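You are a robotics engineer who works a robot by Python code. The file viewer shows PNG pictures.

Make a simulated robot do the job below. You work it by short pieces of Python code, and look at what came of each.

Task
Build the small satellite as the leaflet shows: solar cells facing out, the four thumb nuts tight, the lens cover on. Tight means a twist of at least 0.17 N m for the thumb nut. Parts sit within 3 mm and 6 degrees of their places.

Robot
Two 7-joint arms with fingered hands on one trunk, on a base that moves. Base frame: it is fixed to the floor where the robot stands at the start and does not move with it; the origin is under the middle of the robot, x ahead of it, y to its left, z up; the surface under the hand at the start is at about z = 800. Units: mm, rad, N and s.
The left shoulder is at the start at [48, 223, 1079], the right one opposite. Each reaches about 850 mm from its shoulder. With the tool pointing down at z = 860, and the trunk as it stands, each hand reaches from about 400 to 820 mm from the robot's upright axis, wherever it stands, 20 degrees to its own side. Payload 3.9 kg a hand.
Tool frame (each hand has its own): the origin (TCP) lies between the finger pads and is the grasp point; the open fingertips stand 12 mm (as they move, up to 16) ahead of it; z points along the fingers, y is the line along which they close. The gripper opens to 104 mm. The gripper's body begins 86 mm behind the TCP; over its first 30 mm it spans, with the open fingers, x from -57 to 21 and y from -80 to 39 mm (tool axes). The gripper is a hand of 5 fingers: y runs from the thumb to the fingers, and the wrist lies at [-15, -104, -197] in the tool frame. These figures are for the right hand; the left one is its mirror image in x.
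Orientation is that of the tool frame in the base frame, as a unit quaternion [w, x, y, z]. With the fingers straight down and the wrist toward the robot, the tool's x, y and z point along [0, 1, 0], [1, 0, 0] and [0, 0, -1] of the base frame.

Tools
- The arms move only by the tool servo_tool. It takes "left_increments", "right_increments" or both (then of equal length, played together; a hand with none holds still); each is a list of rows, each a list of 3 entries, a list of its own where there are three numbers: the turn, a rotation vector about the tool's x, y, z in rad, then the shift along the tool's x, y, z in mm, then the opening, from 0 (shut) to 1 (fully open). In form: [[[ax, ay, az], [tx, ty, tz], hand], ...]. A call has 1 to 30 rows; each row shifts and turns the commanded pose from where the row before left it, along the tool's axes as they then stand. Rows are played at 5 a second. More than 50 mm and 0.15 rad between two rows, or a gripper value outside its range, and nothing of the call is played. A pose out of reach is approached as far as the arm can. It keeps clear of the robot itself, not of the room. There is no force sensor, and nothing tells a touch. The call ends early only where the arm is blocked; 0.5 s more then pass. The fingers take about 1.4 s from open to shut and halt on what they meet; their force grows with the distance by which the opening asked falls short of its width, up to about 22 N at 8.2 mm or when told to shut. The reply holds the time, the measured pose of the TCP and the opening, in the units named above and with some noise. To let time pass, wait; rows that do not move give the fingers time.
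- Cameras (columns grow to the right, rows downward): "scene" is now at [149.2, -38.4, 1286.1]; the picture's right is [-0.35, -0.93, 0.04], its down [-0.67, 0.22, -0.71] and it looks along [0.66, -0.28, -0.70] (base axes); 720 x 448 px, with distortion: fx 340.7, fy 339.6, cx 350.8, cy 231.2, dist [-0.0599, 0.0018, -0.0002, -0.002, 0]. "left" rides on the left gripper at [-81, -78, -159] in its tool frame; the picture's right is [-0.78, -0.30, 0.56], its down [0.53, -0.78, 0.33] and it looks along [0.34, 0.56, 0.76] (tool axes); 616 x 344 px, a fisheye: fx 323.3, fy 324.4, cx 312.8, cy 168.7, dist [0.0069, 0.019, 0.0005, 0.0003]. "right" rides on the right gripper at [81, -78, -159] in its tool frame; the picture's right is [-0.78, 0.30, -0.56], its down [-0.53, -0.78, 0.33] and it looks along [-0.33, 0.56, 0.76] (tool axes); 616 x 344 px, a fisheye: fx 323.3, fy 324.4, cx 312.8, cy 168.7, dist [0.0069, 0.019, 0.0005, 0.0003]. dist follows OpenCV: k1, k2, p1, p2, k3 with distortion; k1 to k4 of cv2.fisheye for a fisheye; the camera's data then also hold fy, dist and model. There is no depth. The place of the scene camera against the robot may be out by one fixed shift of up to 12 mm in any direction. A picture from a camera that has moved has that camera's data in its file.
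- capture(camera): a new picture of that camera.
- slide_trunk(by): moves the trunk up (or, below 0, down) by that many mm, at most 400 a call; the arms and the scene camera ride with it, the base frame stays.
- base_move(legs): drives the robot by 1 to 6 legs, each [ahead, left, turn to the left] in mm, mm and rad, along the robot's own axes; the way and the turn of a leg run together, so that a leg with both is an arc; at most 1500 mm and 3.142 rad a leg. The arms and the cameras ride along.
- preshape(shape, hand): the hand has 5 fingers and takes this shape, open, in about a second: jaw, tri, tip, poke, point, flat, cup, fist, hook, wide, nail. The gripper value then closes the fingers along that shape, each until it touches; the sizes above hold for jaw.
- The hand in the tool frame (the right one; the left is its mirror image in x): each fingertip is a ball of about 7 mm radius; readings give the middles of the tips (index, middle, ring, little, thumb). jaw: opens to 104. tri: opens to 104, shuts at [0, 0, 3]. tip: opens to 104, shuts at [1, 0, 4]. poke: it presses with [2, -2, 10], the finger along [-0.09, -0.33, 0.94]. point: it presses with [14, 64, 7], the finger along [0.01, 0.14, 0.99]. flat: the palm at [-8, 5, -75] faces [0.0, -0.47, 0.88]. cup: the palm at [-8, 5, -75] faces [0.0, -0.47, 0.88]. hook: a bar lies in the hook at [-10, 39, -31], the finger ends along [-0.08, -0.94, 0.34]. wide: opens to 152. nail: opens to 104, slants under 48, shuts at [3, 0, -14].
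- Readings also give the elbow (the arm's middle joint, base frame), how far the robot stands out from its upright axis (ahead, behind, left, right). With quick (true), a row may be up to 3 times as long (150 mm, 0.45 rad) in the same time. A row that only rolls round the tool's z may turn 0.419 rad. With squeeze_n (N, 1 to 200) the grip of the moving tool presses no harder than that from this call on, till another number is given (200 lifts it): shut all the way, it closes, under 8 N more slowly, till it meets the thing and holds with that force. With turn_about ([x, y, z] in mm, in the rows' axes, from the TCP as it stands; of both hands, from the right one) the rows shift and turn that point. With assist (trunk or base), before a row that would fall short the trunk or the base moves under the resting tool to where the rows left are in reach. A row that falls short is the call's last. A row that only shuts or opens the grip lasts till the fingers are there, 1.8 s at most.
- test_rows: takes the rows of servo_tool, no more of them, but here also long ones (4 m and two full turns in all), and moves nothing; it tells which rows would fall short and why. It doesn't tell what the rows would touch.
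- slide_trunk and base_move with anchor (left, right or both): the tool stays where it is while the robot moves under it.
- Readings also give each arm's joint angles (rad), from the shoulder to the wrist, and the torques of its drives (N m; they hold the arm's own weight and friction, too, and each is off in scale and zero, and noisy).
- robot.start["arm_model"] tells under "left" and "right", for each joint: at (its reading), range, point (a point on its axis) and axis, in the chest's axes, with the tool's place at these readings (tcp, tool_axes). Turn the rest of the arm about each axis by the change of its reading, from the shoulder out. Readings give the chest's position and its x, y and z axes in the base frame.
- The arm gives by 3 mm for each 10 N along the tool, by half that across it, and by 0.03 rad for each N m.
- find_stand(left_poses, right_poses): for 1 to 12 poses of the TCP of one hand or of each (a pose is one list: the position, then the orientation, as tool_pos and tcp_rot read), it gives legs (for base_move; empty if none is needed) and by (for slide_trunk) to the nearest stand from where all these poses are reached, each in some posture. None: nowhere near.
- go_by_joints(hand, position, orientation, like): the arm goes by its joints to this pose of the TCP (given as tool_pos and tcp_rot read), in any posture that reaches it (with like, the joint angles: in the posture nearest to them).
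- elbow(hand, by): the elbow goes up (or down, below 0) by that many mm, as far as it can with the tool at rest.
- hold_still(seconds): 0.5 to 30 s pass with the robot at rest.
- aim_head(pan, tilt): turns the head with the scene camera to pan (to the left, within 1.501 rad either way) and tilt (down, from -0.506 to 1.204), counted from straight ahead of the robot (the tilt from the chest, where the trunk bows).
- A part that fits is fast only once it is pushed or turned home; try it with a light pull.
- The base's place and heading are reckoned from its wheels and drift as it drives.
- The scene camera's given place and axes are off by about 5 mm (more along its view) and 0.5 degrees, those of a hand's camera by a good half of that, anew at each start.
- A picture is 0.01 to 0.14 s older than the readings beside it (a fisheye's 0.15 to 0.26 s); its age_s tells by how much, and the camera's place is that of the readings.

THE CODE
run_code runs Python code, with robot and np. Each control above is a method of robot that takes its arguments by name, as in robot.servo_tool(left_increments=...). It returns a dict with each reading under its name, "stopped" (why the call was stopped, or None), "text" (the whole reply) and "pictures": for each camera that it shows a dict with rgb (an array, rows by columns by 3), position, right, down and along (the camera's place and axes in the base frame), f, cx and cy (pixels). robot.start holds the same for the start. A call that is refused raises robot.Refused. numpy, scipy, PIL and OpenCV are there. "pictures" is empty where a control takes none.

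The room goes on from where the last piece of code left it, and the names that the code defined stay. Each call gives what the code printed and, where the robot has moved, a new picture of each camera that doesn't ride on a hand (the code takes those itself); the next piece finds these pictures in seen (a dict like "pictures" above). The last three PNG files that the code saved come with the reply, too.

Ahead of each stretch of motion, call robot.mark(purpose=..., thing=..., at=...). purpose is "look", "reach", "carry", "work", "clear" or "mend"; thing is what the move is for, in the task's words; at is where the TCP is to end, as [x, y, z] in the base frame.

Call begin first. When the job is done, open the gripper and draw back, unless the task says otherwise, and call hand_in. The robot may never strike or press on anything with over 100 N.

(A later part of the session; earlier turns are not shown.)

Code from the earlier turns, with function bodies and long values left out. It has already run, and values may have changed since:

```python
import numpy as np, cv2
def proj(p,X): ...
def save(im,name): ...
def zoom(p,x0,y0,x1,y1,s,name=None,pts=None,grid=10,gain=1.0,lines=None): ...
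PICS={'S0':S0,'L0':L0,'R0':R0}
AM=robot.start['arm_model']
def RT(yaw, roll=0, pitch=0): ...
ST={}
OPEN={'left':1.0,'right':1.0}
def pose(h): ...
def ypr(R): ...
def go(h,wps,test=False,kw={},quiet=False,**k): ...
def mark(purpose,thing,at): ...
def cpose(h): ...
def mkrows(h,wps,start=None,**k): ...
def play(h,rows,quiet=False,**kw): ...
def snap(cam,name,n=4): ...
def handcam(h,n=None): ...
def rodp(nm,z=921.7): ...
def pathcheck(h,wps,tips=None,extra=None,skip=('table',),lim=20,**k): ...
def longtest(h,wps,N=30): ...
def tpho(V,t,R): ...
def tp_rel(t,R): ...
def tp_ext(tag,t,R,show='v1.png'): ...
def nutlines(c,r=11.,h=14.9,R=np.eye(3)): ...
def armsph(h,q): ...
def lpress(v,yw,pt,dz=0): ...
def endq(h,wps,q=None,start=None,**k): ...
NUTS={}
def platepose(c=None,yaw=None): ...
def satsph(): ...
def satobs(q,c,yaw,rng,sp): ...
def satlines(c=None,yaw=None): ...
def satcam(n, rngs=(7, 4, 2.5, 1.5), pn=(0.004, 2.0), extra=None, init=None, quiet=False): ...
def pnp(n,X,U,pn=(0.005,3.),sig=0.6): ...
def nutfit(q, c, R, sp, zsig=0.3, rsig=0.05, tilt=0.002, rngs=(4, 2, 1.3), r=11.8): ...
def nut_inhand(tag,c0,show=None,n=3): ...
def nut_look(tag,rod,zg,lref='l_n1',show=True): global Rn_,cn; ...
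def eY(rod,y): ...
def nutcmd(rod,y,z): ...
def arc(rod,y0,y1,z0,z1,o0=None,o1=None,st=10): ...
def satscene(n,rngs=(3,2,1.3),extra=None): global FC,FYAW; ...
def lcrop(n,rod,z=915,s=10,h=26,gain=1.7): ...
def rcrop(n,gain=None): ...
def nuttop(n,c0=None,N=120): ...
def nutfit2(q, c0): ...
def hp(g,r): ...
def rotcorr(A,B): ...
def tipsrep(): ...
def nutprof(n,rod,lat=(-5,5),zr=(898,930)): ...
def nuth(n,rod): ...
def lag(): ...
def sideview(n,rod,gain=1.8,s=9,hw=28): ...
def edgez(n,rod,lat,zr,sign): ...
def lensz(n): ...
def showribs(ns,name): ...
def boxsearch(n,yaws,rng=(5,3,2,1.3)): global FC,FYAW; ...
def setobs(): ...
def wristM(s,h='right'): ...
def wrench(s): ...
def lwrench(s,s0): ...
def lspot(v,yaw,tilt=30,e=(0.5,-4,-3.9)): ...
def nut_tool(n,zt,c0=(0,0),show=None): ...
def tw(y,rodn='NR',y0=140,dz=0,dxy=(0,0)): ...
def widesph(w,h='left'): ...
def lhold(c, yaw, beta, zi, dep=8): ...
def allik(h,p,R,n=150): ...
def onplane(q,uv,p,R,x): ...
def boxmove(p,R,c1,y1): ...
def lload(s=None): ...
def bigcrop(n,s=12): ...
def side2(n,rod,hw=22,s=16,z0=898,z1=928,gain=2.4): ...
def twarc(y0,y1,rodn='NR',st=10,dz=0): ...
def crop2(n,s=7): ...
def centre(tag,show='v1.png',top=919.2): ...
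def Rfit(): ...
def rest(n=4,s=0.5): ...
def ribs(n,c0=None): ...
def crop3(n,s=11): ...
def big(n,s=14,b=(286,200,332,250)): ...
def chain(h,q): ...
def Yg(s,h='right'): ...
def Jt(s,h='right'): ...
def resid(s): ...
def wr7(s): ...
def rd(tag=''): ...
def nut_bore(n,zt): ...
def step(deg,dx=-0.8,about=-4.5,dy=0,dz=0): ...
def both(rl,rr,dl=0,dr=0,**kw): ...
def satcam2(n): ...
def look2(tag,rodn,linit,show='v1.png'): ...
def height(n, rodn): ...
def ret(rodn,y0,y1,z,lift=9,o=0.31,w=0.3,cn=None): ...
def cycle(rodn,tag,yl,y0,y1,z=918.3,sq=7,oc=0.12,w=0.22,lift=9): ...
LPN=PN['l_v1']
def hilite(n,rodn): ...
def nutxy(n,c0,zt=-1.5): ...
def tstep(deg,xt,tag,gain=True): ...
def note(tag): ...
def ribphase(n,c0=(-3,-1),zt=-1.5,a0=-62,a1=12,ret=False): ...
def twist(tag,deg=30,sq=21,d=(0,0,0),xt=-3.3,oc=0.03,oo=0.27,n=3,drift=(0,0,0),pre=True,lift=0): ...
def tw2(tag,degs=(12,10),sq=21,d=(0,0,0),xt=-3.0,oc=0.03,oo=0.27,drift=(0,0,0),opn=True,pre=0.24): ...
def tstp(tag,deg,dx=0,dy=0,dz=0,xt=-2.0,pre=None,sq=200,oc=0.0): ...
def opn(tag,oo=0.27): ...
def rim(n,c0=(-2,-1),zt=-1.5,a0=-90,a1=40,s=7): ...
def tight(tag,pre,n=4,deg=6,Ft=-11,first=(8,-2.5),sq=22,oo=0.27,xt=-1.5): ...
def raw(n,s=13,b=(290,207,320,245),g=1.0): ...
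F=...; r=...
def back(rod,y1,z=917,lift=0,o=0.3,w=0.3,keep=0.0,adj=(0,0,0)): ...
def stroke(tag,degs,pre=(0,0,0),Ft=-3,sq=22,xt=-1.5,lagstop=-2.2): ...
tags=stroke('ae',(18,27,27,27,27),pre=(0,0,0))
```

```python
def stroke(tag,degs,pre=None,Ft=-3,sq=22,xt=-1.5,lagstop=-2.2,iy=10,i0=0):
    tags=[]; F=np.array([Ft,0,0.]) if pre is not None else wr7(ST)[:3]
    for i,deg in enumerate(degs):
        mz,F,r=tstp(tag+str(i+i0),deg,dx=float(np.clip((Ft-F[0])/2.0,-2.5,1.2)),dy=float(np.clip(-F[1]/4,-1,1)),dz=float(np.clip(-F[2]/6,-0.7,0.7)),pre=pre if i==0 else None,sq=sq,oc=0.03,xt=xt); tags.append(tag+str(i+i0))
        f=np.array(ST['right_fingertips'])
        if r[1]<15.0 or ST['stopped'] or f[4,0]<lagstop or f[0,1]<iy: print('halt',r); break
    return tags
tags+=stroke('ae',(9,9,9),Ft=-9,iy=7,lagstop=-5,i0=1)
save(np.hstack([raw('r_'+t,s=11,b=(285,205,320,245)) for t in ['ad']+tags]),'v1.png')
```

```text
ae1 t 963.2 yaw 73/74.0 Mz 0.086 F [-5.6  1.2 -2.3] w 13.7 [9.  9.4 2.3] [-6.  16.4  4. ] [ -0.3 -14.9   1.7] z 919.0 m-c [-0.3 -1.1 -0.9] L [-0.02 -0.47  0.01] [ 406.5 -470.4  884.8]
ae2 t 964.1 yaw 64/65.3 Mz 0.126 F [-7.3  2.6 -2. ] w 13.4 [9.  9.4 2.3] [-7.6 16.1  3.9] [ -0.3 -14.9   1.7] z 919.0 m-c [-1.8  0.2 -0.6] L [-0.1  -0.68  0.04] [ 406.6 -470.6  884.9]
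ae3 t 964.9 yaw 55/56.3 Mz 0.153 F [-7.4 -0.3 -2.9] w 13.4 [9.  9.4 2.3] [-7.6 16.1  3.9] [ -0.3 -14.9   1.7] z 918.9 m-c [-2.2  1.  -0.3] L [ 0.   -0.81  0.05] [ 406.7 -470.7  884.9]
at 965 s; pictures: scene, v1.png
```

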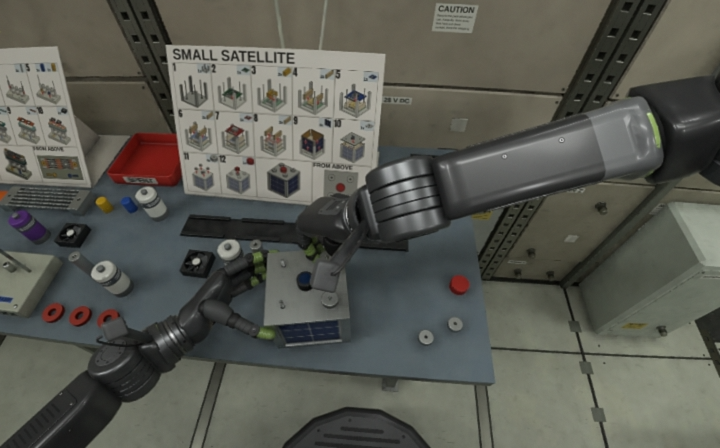

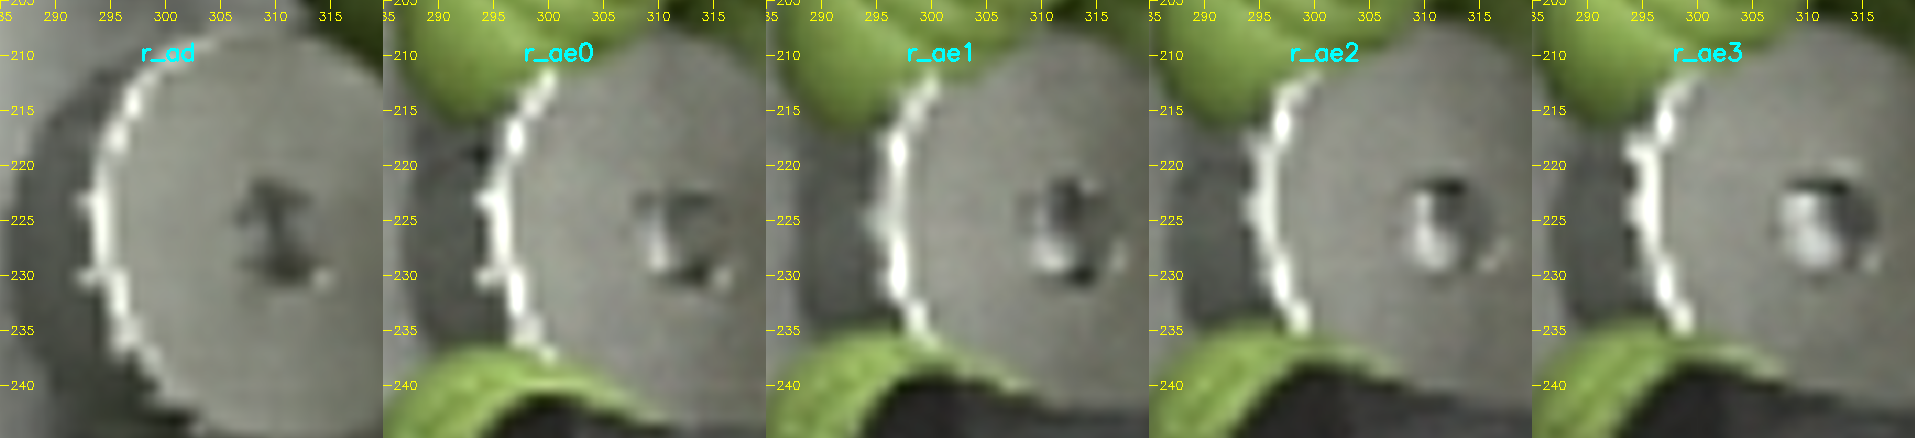

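```python
t2=stroke('ae',(9,9,9,9),Ft=-9,iy=7,lagstop=-5,i0=4)
save(np.hstack([raw('r_'+t,s=11,b=(285,205,320,245)) for t in ['ae3']+t2]),'v1.png')
```

```text
ae4 t 965.8 yaw 46/47.2 Mz 0.091 F [-7.  -1.1 -2.8] w 11.9 [9.4 5.8 1.5] [-7.8 12.7  3.3] [  2.5 -11.    0.9] z 917.4 m-c [-1.9  0.6 -1.3] L [-0.18 -0.77  0.06] [ 407.1 -470.9  885.1]
halt (array([-2.6,  0.9]), 12.9)
at 966 s; pictures: scene, v1.png
```

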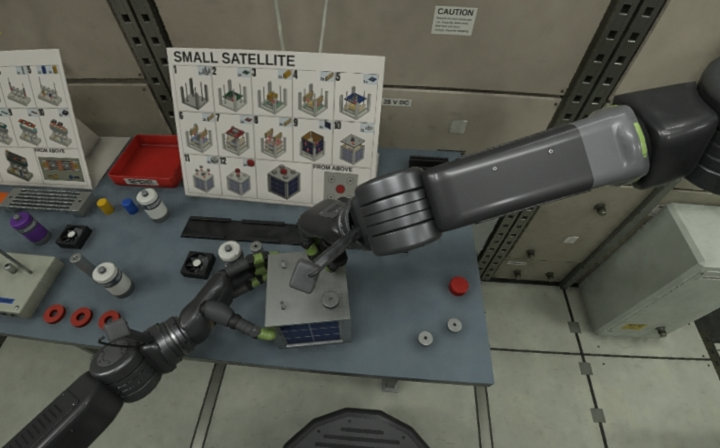

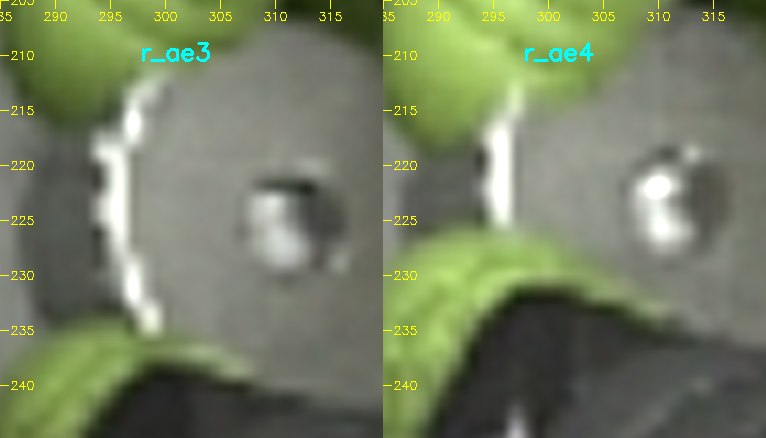

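```python
snap('left','l_ae4',4); satcam('l_ae4',rngs=(4,2.5,1.5),pn=(0.008,3),init=LPN); snap('right','r_ae4b',4); snap('scene','s_ae4',3); satscene('s_ae4')
print(ST['chest position'],PICS['r_ae3']['state']['chest position'],ST['chest axes'],PICS['r_ae3']['state']['chest axes'], ST['head pan, tilt'])
save(np.hstack([side2('l_ae4','FR',hw=32,s=14,z0=893,z1=945),cv2.resize(crop2('r_ae4b'),(612,728))]),'v1.png')
```

```text
l_ae4 n 129 good 111 pn [-0.25  2.37 -6.71  0.63 -1.56 -1.99]
s_ae4 patches 12 shift [0.49 1.66] res 0.12 
box [ 415.17 -522.79   10.76] moved [ 1.4  -0.8   0.77] n 130 good 118
[72.7, -621.1, 1186.9] [73.5, -620.8, 1183.6] [[0.9995, 0.0032, -0.0329], [-0.0033, 1.0, -0.0014], [0.0329, 0.0015, 0.9995]] [[0.9994, 0.0034, -0.0349], [-0.0034, 1.0, -0.0016], [0.0349, 0.0017, 0.9994]] [0.082, 0.899]
at 966 s; pictures: v1.png
```

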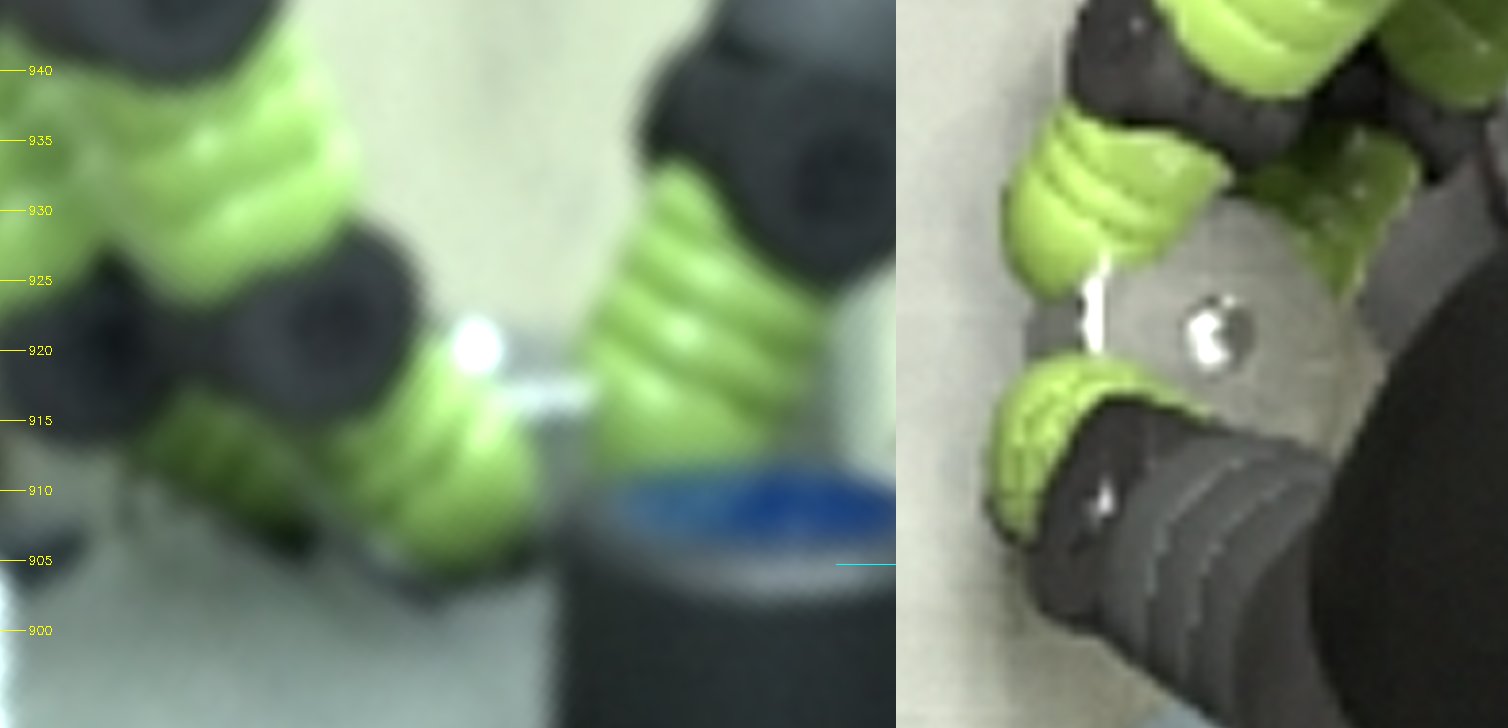

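```python
def rel(tag,oo=0.3,k=2.5):
    F=wr7(ST)[:3]
    play('right',[[[0,0,0],[float(np.clip(-F[0]/k,-1,5)),0,0],OPEN['right']],[[0,0,0],[0,0,0],oo]],quiet=True); rd('open'); snap('right','r_'+tag,3)
    c=nutxy('r_'+tag,(-1,-1)); print('nut',c,'px',proj(handcam('right'),c)); return c
rel('af'); c=centre('af',top=919.1,show='v2.png')
snap('left','l_af',3); satcam('l_af',rngs=(4,2.5,1.5),pn=(0.008,3),init=LPN); print(hilite('l_af','FR'),height('l_af','FR'),hilite('l_af','NR'),height('l_af','NR'))
save(np.hstack([side2('l_af','FR',hw=30,s=12,z0=895,z1=940),side2('l_af','NR',hw=30,s=12,z0=895,z1=940)]),'v1.png')
```

```text
open t 967.7 yaw 46/46.8 Mz -0.074 F [ 0.3 -0.6  2.9] w 29.8 [ 8.9 22.3  4.3] [-8.  21.7  3.3] [ -0.5 -22.5   3.1] z 918.7 m-c [ 2.2 -0.9 -0. ] L [ 0.   -0.58  0.05] [ 406.7 -470.8  884.8]
nut [-0.5  -1.15 -1.5 ] px [308.29 225.52]
r_af n 137 good 124 pn [-7.6  -0.02  4.1   1.85  0.89 -2.1 ]
vision [ 456.19 -548.83  916.75] [47.06 -0.29  0.18] vis-cmd [ 2.76 -2.56 -1.98] [-0.33 -0.09  1.05]
nut in tool [ 0.1  -1.3  -2.35] world [ 455.23 -549.7   919.1 ]
l_af n 127 good 109 pn [-0.78  2.54  6.44  0.02 -3.6  -2.14]
919.24 909.95 919.55 909.99
at 968 s; pictures: scene, v2.png, v1.png
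```

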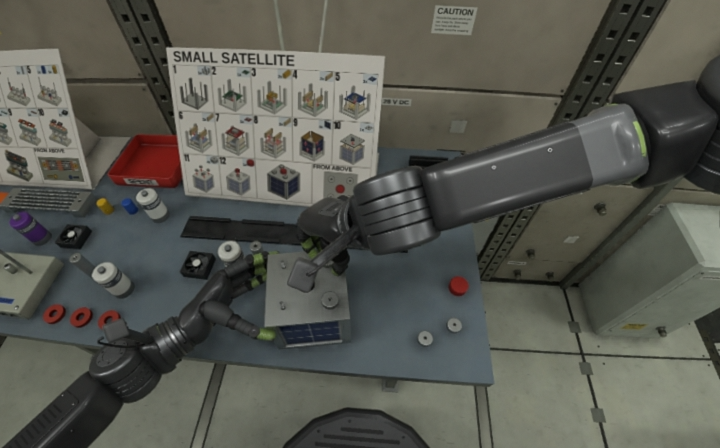

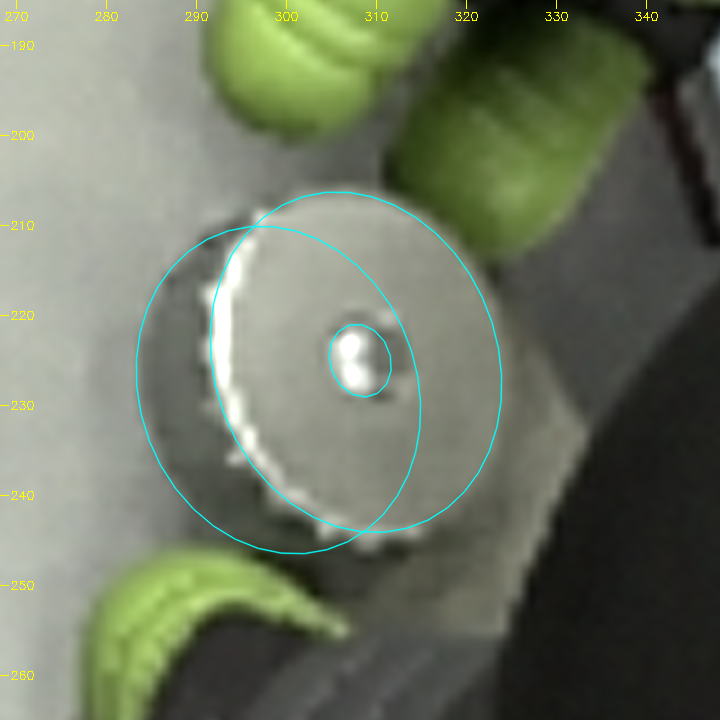

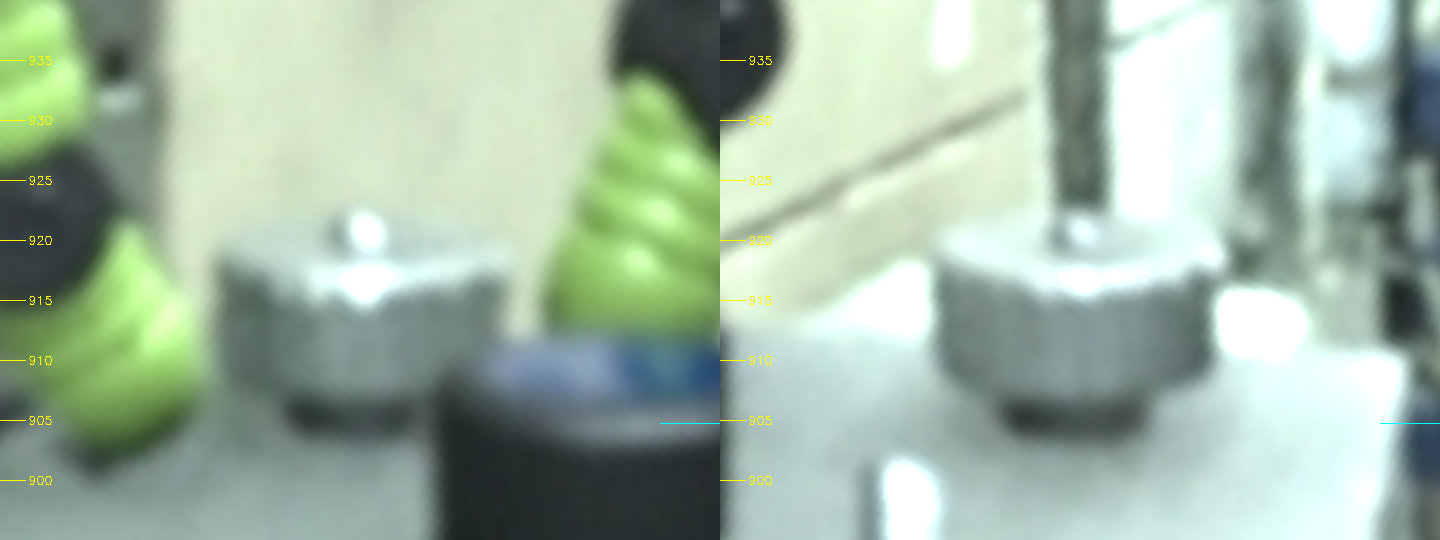

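```python
mark('work','thumb nut (front right)',nutcmd('FR',10,918.5))
def stroke(tag,degs,pre=None,Ft=-3,sq=22,xt=-1.5,lagstop=-2.2,iy=10,i0=0,kz=0):
    tags=[]; F=np.array([Ft+2.5,0,0.]) if pre is not None else wr7(ST)[:3]
    for i,deg in enumerate(degs):
        mz,F,r=tstp(tag+str(i+i0),deg,dx=float(np.clip((Ft-F[0])/2.0,-2.5,1.2)),dy=float(np.clip(-F[1]/4,-1,1)),dz=float(np.clip(-F[2]*kz,-0.7,0.7)),pre=pre if i==0 else None,sq=sq,oc=0.03,xt=xt); tags.append(tag+str(i+i0))
        f=np.array(ST['right_fingertips'])
        if r[1]<15.0 or ST['stopped'] or f[4,0]<lagstop or f[0,1]<iy: print('halt',r); break
    return tags
tags=stroke('ag',(9,9,9,9),pre=(0,0,-2),Ft=-8,iy=7,lagstop=-5)
save(np.hstack([raw('r_'+t,s=11,b=(285,205,320,245)) for t in ['af']+tags]),'v1.png')
```

```text
ag0 t 969.5 yaw 37/37.8 Mz 0.083 F [-3.6  2.5 -4.2] w 18.5 [ 8.7 12.5  3.4] [-9.  16.1  3.2] [ -0.4 -15.3   2.1] z 919.3 m-c [-1.4 -1.4 -1.4] L [-0.02 -0.51  0.09] [ 406.8 -470.6  884.7]
ag1 t 970.4 yaw 28/29.3 Mz 0.147 F [-5.4  4.7 -2. ] w 17.9 [ 8.7 12.5  3.4] [-9.  16.1  3.2] [ -2.3 -14.5   2. ] z 919.3 m-c [-2.1  0.3 -1.4] L [-0.02 -0.86  0.03] [ 407.  -470.7  884.7]
ag2 t 971.2 yaw 19/20.4 Mz 0.222 F [-6.6  2.5 -3.1] w 17.2 [ 8.7 14.1  3. ] [-9.  16.1  3.2] [ -2.1 -13.7   2.3] z 919.2 m-c [-0.6  1.2 -1.5] L [ 0.   -0.38  0.08] [ 407.  -470.8  884.7]
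ag3 t 971.9 yaw 10/11.6 Mz 0.260 F [-6.4  2.  -3.6] w 16.9 [10.1 14.   3.2] [-9.8 15.5  3.2] [ -0.4 -14.2   2.1] z 919.3 m-c [-0.1  1.4 -1.4] L [-0.02 -0.28  0.09] [ 407.3 -469.1  884.9]
at 972 s; pictures: scene, v1.png
```

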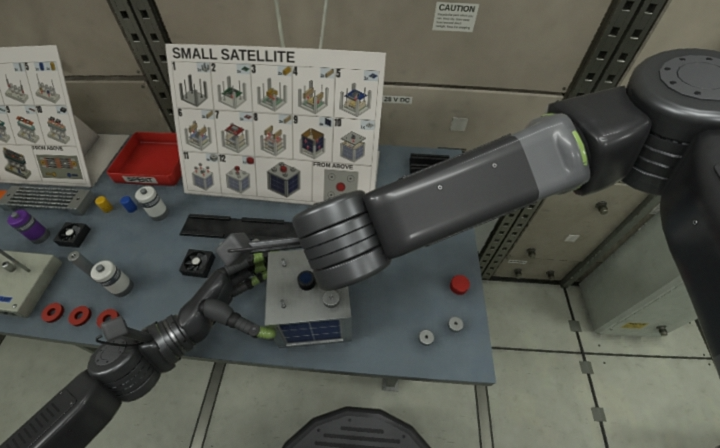

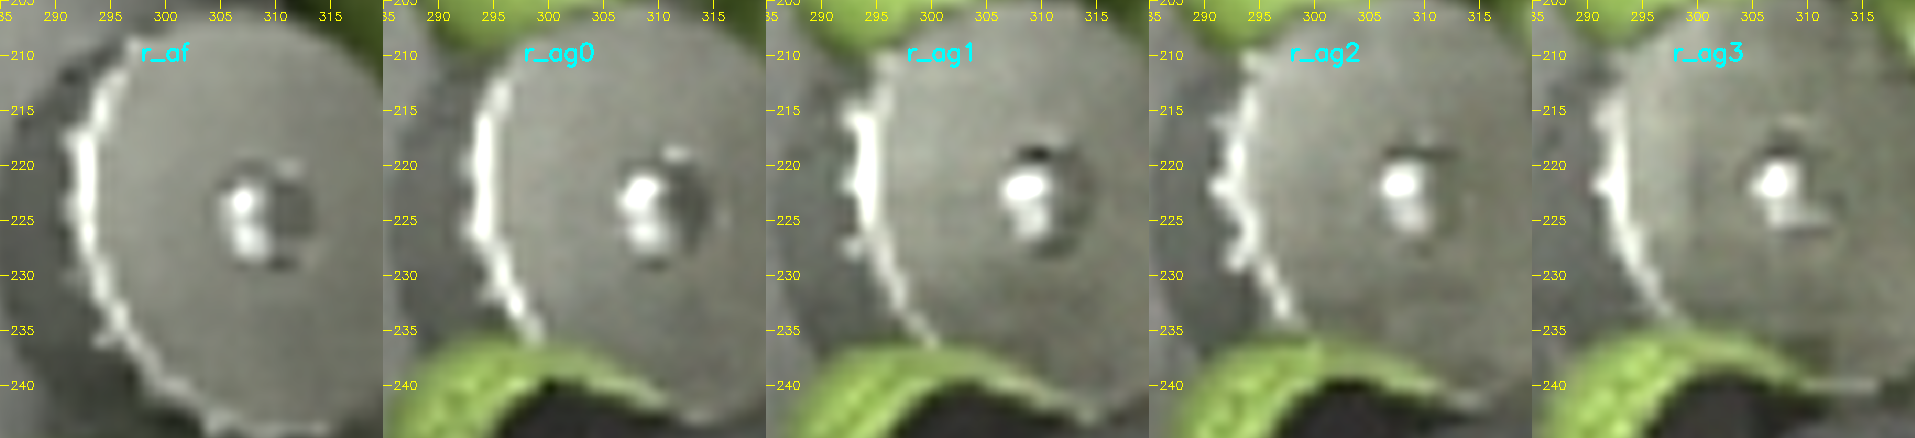

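```python
snap('scene','s_ag3',3); satscene('s_ag3')
t2=stroke('ag',(9,9),Ft=-8,iy=7,lagstop=-5,i0=4)
snap('scene','s_ag5',3); satscene('s_ag5')
rel('ah')
save(np.hstack([raw('r_'+t,s=11,b=(285,205,320,245)) for t in ['ag3']+t2+['ah']]),'v1.png')
snap('scene','s_ah',3); satscene('s_ah')
```

```text
s_ag3 patches 12 shift [ 0.5  -0.66] res 0.08 
box [ 415.58 -523.34   10.69] moved [ 0.41 -0.54 -0.06] n 121 good 101
ag4 t 972.8 yaw 1/2.5 Mz 0.199 F [-8.1  1.5 -4.1] w 16.3 [10.1 14.   3.2] [-9.8 15.5  3.2] [ -0.4 -14.2   2.1] z 919.5 m-c [-2.5  1.1 -1.2] L [ 0.04 -0.09  0.12] [ 407.2 -469.6  885. ]
ag5 t 973.5 yaw -8/-6.3 Mz 0.354 F [-6.6  3.3 -2.4] w 17.0 [ 9.3 14.7  2.6] [-9.8 15.5  3.2] [  0.2 -13.7   2.1] z 919.5 m-c [-1.9  0.9 -1.2] L [0.04 0.06 0.11] [ 407.6 -470.4  886.4]
s_ag5 patches 11 shift [0.71 0.14] res 0.09 
box [ 415.34 -524.52   10.  ] moved [-0.24 -1.19 -0.7 ] n 81 good 73
open t 975.2 yaw -8/-7.2 Mz 0.031 F [0.  0.2 0.5] w 30.4 [ 8.5 21.8  4.1] [-9.4 22.2  4.3] [ -0.3 -24.9   2.8] z 920.6 m-c [ 1.7 -1.3 -0.1] L [0.1  0.01 0.08] [ 407.4 -470.2  886.3]
nut [ 1.5  -2.35 -1.5 ] px [305.1  225.67]
s_ah patches 11 shift [0.23 0.2 ] res 0.05 
box [ 415.33 -524.04   10.26] moved [-0.01  0.48  0.26] n 94 good 79
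at 975 s; pictures: scene, v1.png
```

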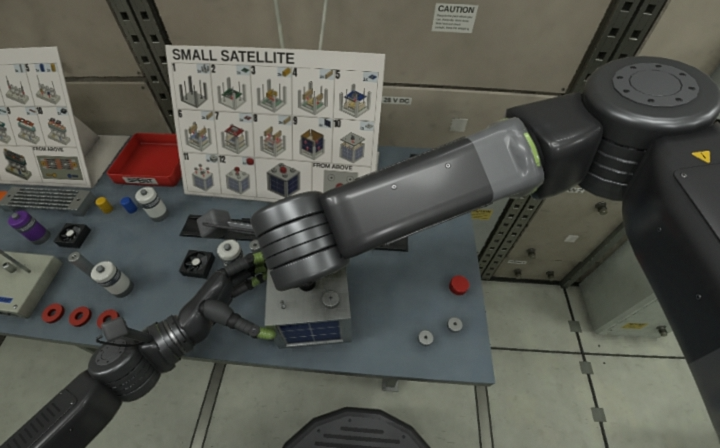

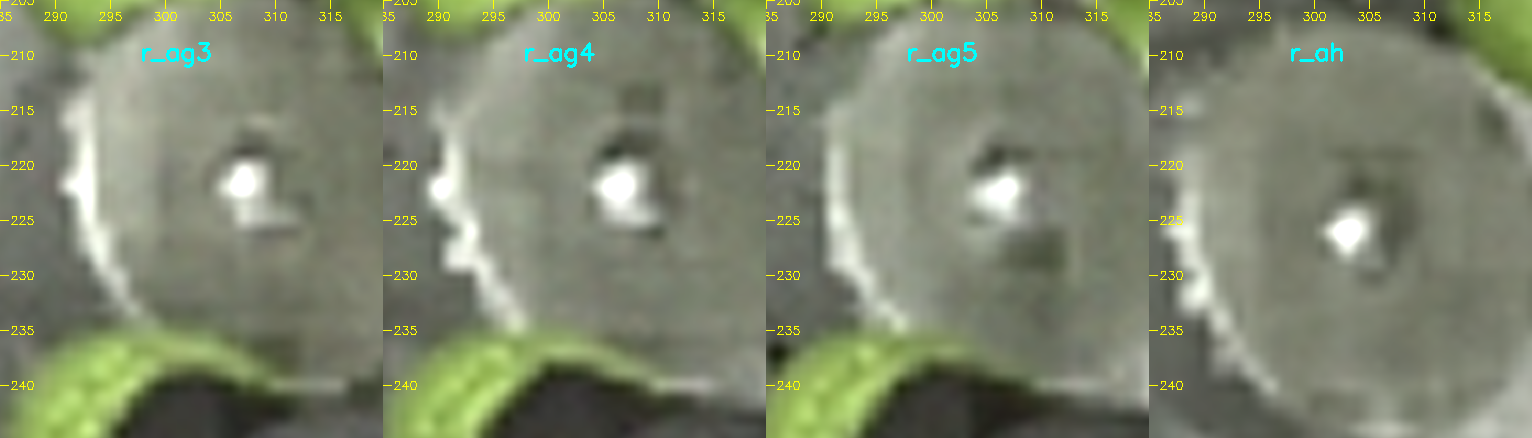

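```python
NUTS['FR']=919.1
print(rodp('NR'),rodp('FL'),rodp('NL'),ST['right_joint angles'],AM['right']['range'])
for y0,y1 in((20,-30),(20,-15)):
    wps=[(cpose('right')[0]+[0,0,18],None,None),(nutcmd('NR',y0,936),RT(y0),None),(nutcmd('NR',y0,918),RT(y0),None)]+arc('NR',y0,y1,918,918)
    pathcheck('right',wps); longtest('right',wps)
```

```text
[ 387.93 -563.55  921.7 ] [ 442.73 -484.53  921.7 ] [ 375.82 -496.64  921.7 ] [1.627, 0.017, -1.799, 1.962, 0.944, -1.684, 2.108] [[-1.15192, 2.96706], [-0.40143, 2.56563], [-2.56563, 2.56563], [0.03491, 2.51327], [-2.86234, 2.86234], [-2.00713, 2.00713], [-3.00197, 3.00197]]
14 rows; margin 0.01 err 0.1 end elbow [ 436. -777. 1165.] q [ 1.57 -0.13 -1.75  2.    1.16 -2.    2.62] {'rodFR': (7.0, 'indextip', [426.0, -553.0, 939.0]), 'lens': (3.3, 'indextip', [387.0, -558.0, 922.0]), 'sat': (5.7, 'middletip', [387.0, -558.0, 922.0]), 'nutNR': (1.6, 'thumbtip', [387.0, -558.0, 922.0]), 'rodNR': (7.9, 'thumbtip', [410.0, -555.0, 939.0])}
every row is in reach
right fingertips at the last pose, as now bent (base frame): [[414.0, -561.0, 917.0], [405.0, -576.0, 917.0], [371.0, -576.0, 979.0], [366.0, -585.0, 983.0], [370.0, -546.0, 918.0]]
12 rows; margin 0.08 err 0.0 end elbow [ 440. -798. 1164.] q [ 1.57 -0.06 -1.76  2.1   1.02 -1.92  2.4 ] {'rodFR': (6.9, 'indextip', [427.0, -553.0, 939.0]), 'lens': (3.1, 'indextip', [387.0, -558.0, 922.0]), 'sat': (5.7, 'middletip', [387.0, -558.0, 922.0]), 'nutNR': (1.6, 'thumbtip', [387.0, -558.0, 922.0]), 'rodNR': (7.9, 'thumbtip', [411.0, -555.0, 939.0])}
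every row is in reach
right fingertips at the last pose, as now bent (base frame): [[414.0, -554.0, 917.0], [409.0, -572.0, 917.0], [376.0, -580.0, 979.0], [373.0, -591.0, 983.0], [367.0, -552.0, 918.0]]
at 975 s; pictures: scene
```

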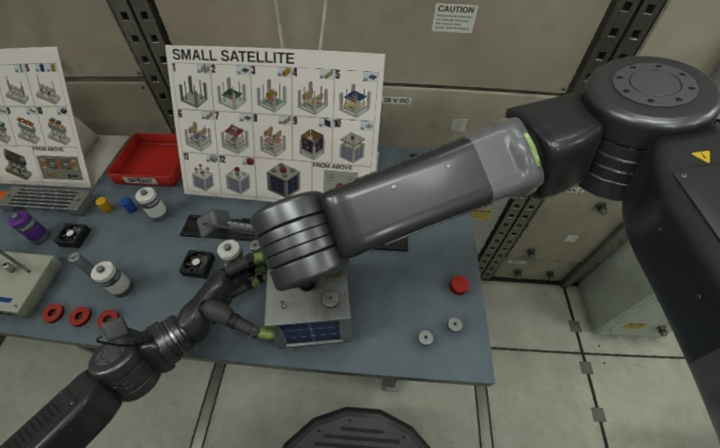

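```python
ROD='NR'; CN=np.array([-0.7,-0.3,0])
pc,Rc=cpose('right')
tgt=nutcmd('NR',110,932)+[-1,-1,0]
mark('reach','thumb nut (near right)',nutcmd('NR',110,918))
wps=[(pc+[0,0,20],RT(-3),0.31,8),(nutcmd('NR',100,941)+[-1,-1,0],RT(100),0.33,20),(tgt,RT(110),0.33,8)]
go('right',wps,w=0.25,blend=12,kw=dict(quick=True),quiet=True); rd('hover')
snap('scene','s_ai',3); satscene('s_ai')
c=centre('ai',top=919.3,show='v2.png')
```

```text
hover t 978.4 yaw 110/110.7 Mz -0.076 F [-0.7 -0.2 -1. ] w 33.8 [ 9.2 24.   5. ] [-8.8 24.1  4. ] [ -0.4 -24.9   3.3] z 933.9 m-c [ 1.9 -1.9 -1.7] L [-0.06 -0.68 -0.01] [ 408.7 -469.1  884.8]
s_ai patches 12 shift [0.34 2.59] res 0.15 
box [ 414.55 -523.2    10.57] moved [-0.78  0.83  0.31] n 132 good 106
r_ai n 129 good 126 pn [ 5.18 -1.44  1.1  -0.03  0.75 -0.14]
vision [ 388.01 -561.81  934.63] [110.94  -0.35  -0.18] vis-cmd [ 1.43 -0.69 -1.01] [ 0.29 -0.27  0.94]
nut in tool [ 1.6  -0.8  15.33] world [ 386.87 -563.05  919.29]
at 978 s; pictures: scene, v2.png
```

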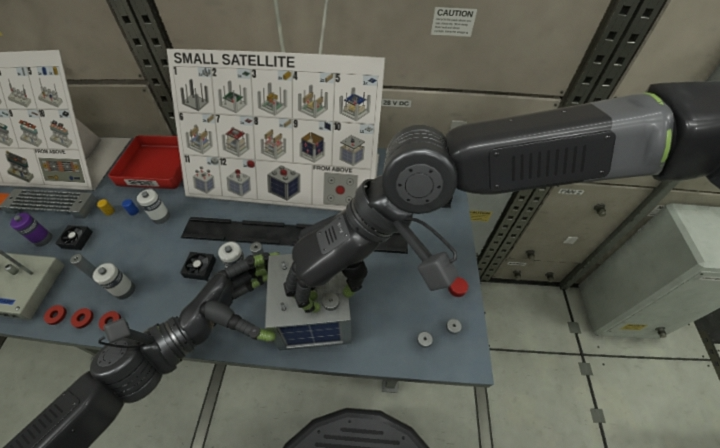

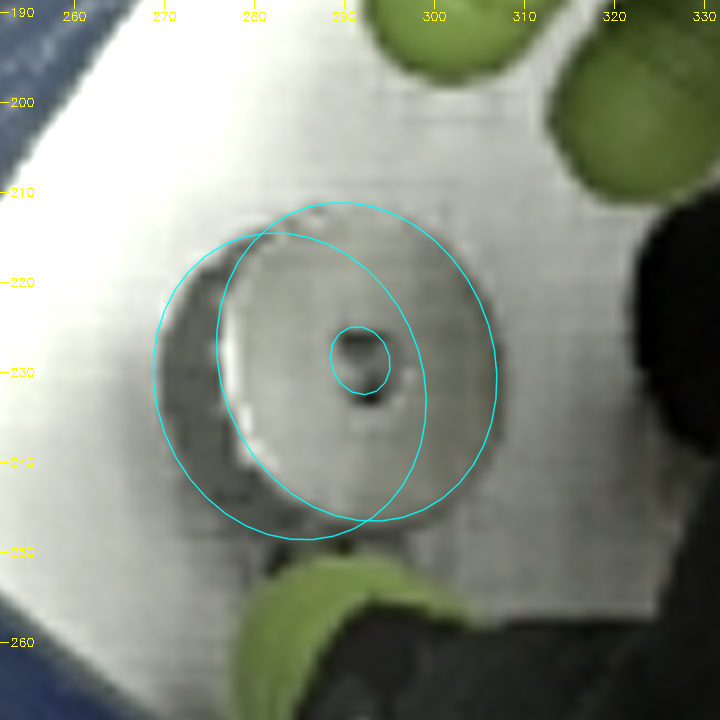

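```python
play('right',[[[0,0,0],[0.8,0,5],0.32],[[0,0,0],[0.7,0,5.5],0.31],[[0,0,0],[0,0,3.5],0.3]],quiet=True); rd('down')
c=centre('aj',top=919.3,show='v2.png'); print(proj(handcam('right'),c))
snap('left','l_aj',3); satcam('l_aj',rngs=(4,2.5,1.5),pn=(0.008,3),init=LPN)
save(side2('l_aj','NR',hw=35,s=12,z0=893,z1=940),'v1.png')
```

```text
down t 979.4 yaw 110/110.7 Mz -0.040 F [ 0.  -0.7 -0.6] w 31.5 [ 8.6 22.9  3.7] [-9.1 22.6  4. ] [ -0.1 -23.7   3.4] z 921.0 m-c [ 0.5 -2.1 -0.6] L [-0.03 -0.51  0.01] [ 408.5 -468.9  884.8]
r_aj n 111 good 112 pn [ 8.87 -2.52  0.84  0.49 -0.12 -3.37]
vision [ 385.87 -563.23  918.66] [110.87  -0.45  -0.41] vis-cmd [ 0.71 -1.59 -2.98] [ 0.54 -0.28  0.87]
nut in tool [-1.6  -0.7  -0.64] world [ 387.61 -563.32  919.31]
[309.14 225.97]
l_aj n 134 good 112 pn [ 0.95  3.6   4.59  0.19 -3.26 -2.07]
at 979 s; pictures: scene, v2.png, v1.png
```

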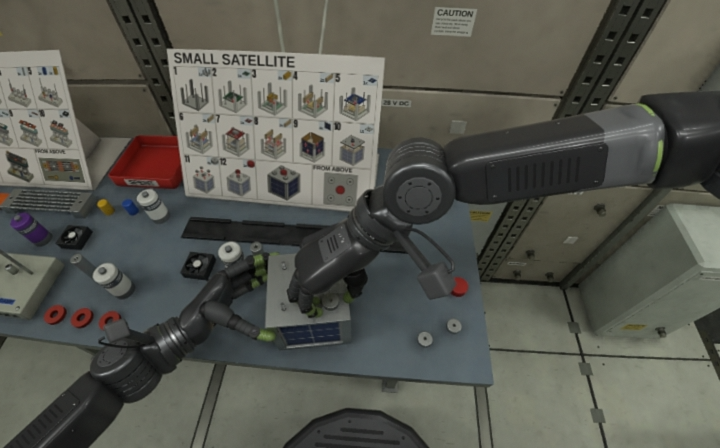

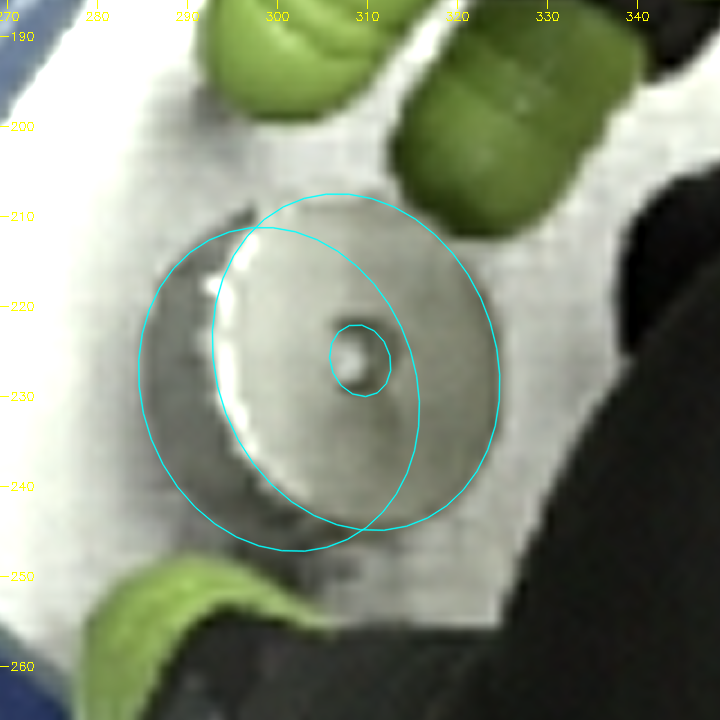

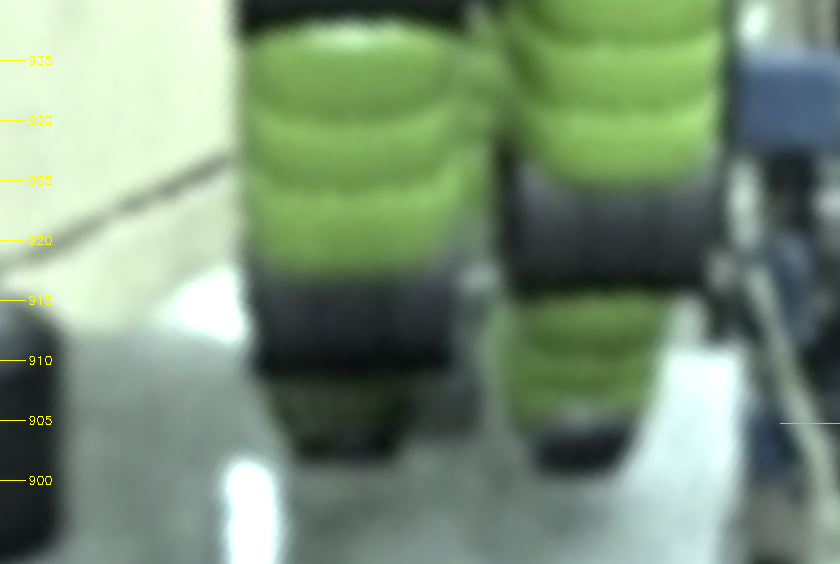

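```python
mark('work','thumb nut (near right)',nutcmd('NR',20,918))
tags=stroke('ak',(9,9,9,9),pre=(-0.7,0,0),Ft=-6.5,iy=8,lagstop=-5,xt=-0.7)
save(np.hstack([raw('r_'+t,s=11,b=(285,205,320,245)) for t in ['aj']+tags]),'v1.png'); snap('scene','s_ak',3); satscene('s_ak')
```

```text
ak0 t 981.0 yaw 101/101.8 Mz 0.076 F [-4.3 -1.7 -1.4] w 16.9 [ 8.3 12.3  3.8] [-10.7  15.2   3.1] [  1.8 -14.5   1.8] z 921.3 m-c [-0.4 -3.1 -0.3] L [ 0.   -0.75  0.05] [ 408.4 -468.9  884.8]
ak1 t 982.0 yaw 92/93.0 Mz 0.034 F [-6.7  2.5  0.9] w 15.0 [7.7 9.6 3.6] [-10.1  15.5   4.9] [  0.2 -15.3   1.9] z 920.5 m-c [-1.6 -4.1 -1.1] L [-0.02 -1.38  0.08] [ 407.9 -469.1  886.1]
ak2 t 982.8 yaw 83/84.0 Mz 0.207 F [-7.1  1.  -0.2] w 14.9 [7.7 9.6 3.6] [-8.  15.7  4.1] [ -2.3 -14.9   1.9] z 920.7 m-c [-1.9 -3.3 -0.9] L [ 0.02 -0.91  0.1 ] [ 407.5 -469.2  885.7]
ak3 t 983.7 yaw 74/75.1 Mz 0.187 F [-5.2  1.1 -0.6] w 14.5 [7.7 9.6 3.6] [-6.7 16.5  4.3] [ -2.3 -14.9   1.9] z 920.2 m-c [-1.2 -2.4 -1.4] L [ 0.   -1.08  0.04] [ 407.6 -469.2  885.7]
s_ak patches 10 shift [0.88 3.42] res 0.12 
box [ 415.49 -523.31   11.85] moved [ 0.93 -0.1   1.28] n 111 good 91
at 984 s; pictures: scene, v1.png
```

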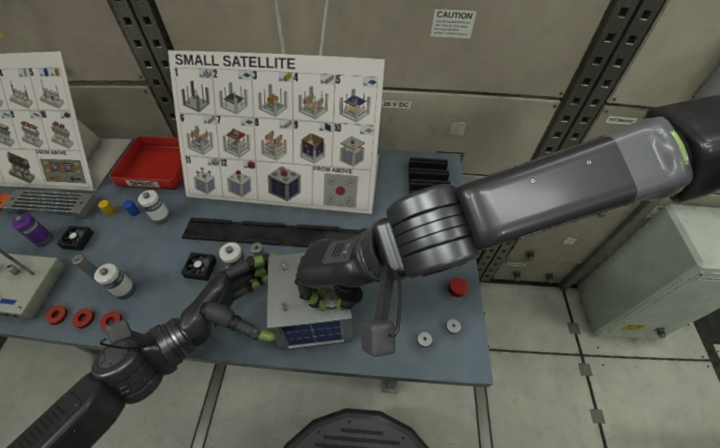

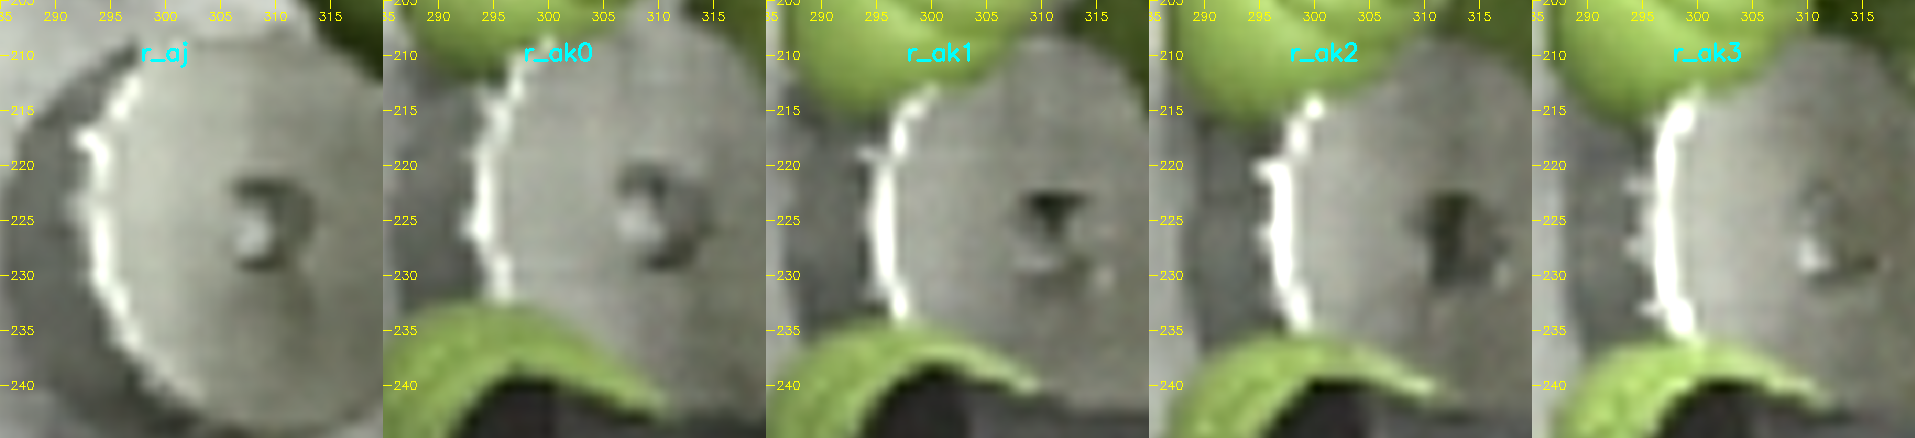

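```python
t2=stroke('ak',(9,9,9,9),Ft=-8,iy=7,lagstop=-5,i0=4,xt=-1.5)
save(np.hstack([raw('r_'+t,s=11,b=(285,205,320,245)) for t in ['ak3']+t2]),'v1.png'); snap('scene','s_ak',3); satscene('s_ak')
```

```text
ak4 t 984.6 yaw 65/66.1 Mz 0.106 F [-6.4  1.3  2.1] w 7.2 [8.7 8.6 3.8] [-7.8 16.5  4.9] [ -0.3 -15.5   3.8] z 922.6 m-c [-1.8 -1.3  1. ] L [-0.06 -1.16 -0.03] [ 407.8 -469.3  885.8]
ak5 t 985.5 yaw 56/56.6 Mz 0.026 F [-0.9 -1.3 -0.3] w 6.0 [7.9 3.2 3.1] [-10.    5.3  -0.2] [-0.2  4.9 -2.6] z 921.8 m-c [ 2.8 -2.4  0.2] L [ 0.15 -0.02  0.02] [ 406.8 -467.9  884.3]
halt (array([ -7.3, -49.1]), 54.5)
s_ak patches 11 shift [0.63 2.3 ] res 0.11 
box mostly hidden 31
at 985 s; pictures: scene, v1.png
```

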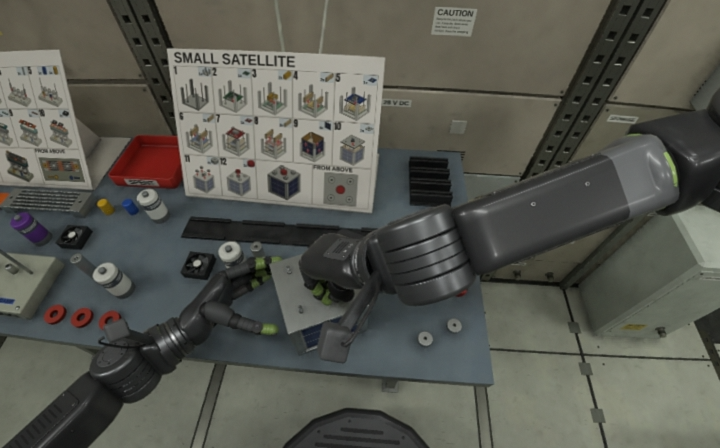

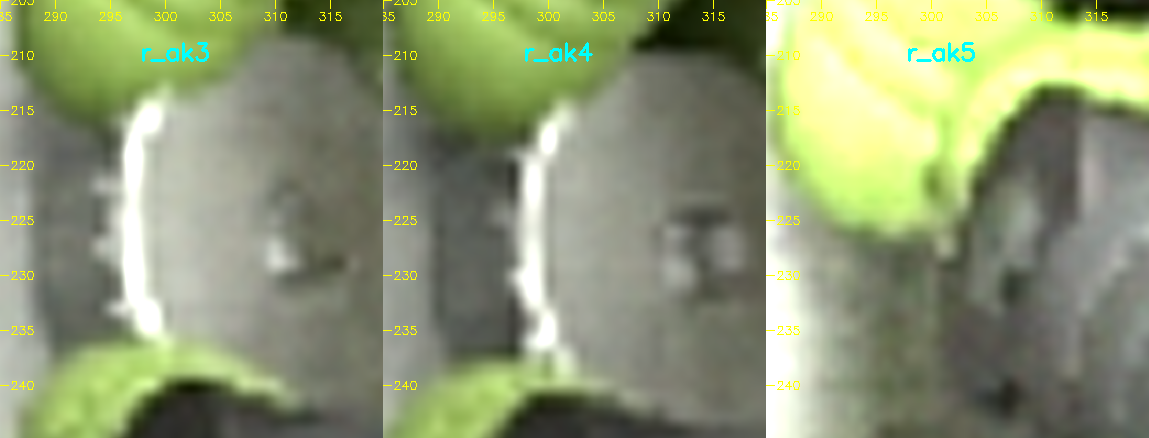

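```python
for c in ['scene','left','right']: snap(c,c[0]+'_al',3)
print(ST['left_fingertips'],ST['left_grip_width'],pose('left')[0])
save(np.vstack([zoom(PICS['s_al'],200,220,420,380,5.6,grid=20,gain=1.3)[:,:1232],np.hstack([PICS['l_al']['rgb'],PICS['r_al']['rgb']])]),'v1.png')
```

```text
[[-6.0, 58.7, 2.6], [10.8, 59.6, 3.0], [27.7, 59.4, 0.1], [43.1, 58.3, -20.0], [0.1, -57.5, 2.0]] 107.6 [ 406.8  -467.94  884.3 ]
at 985 s; pictures: v1.png
```

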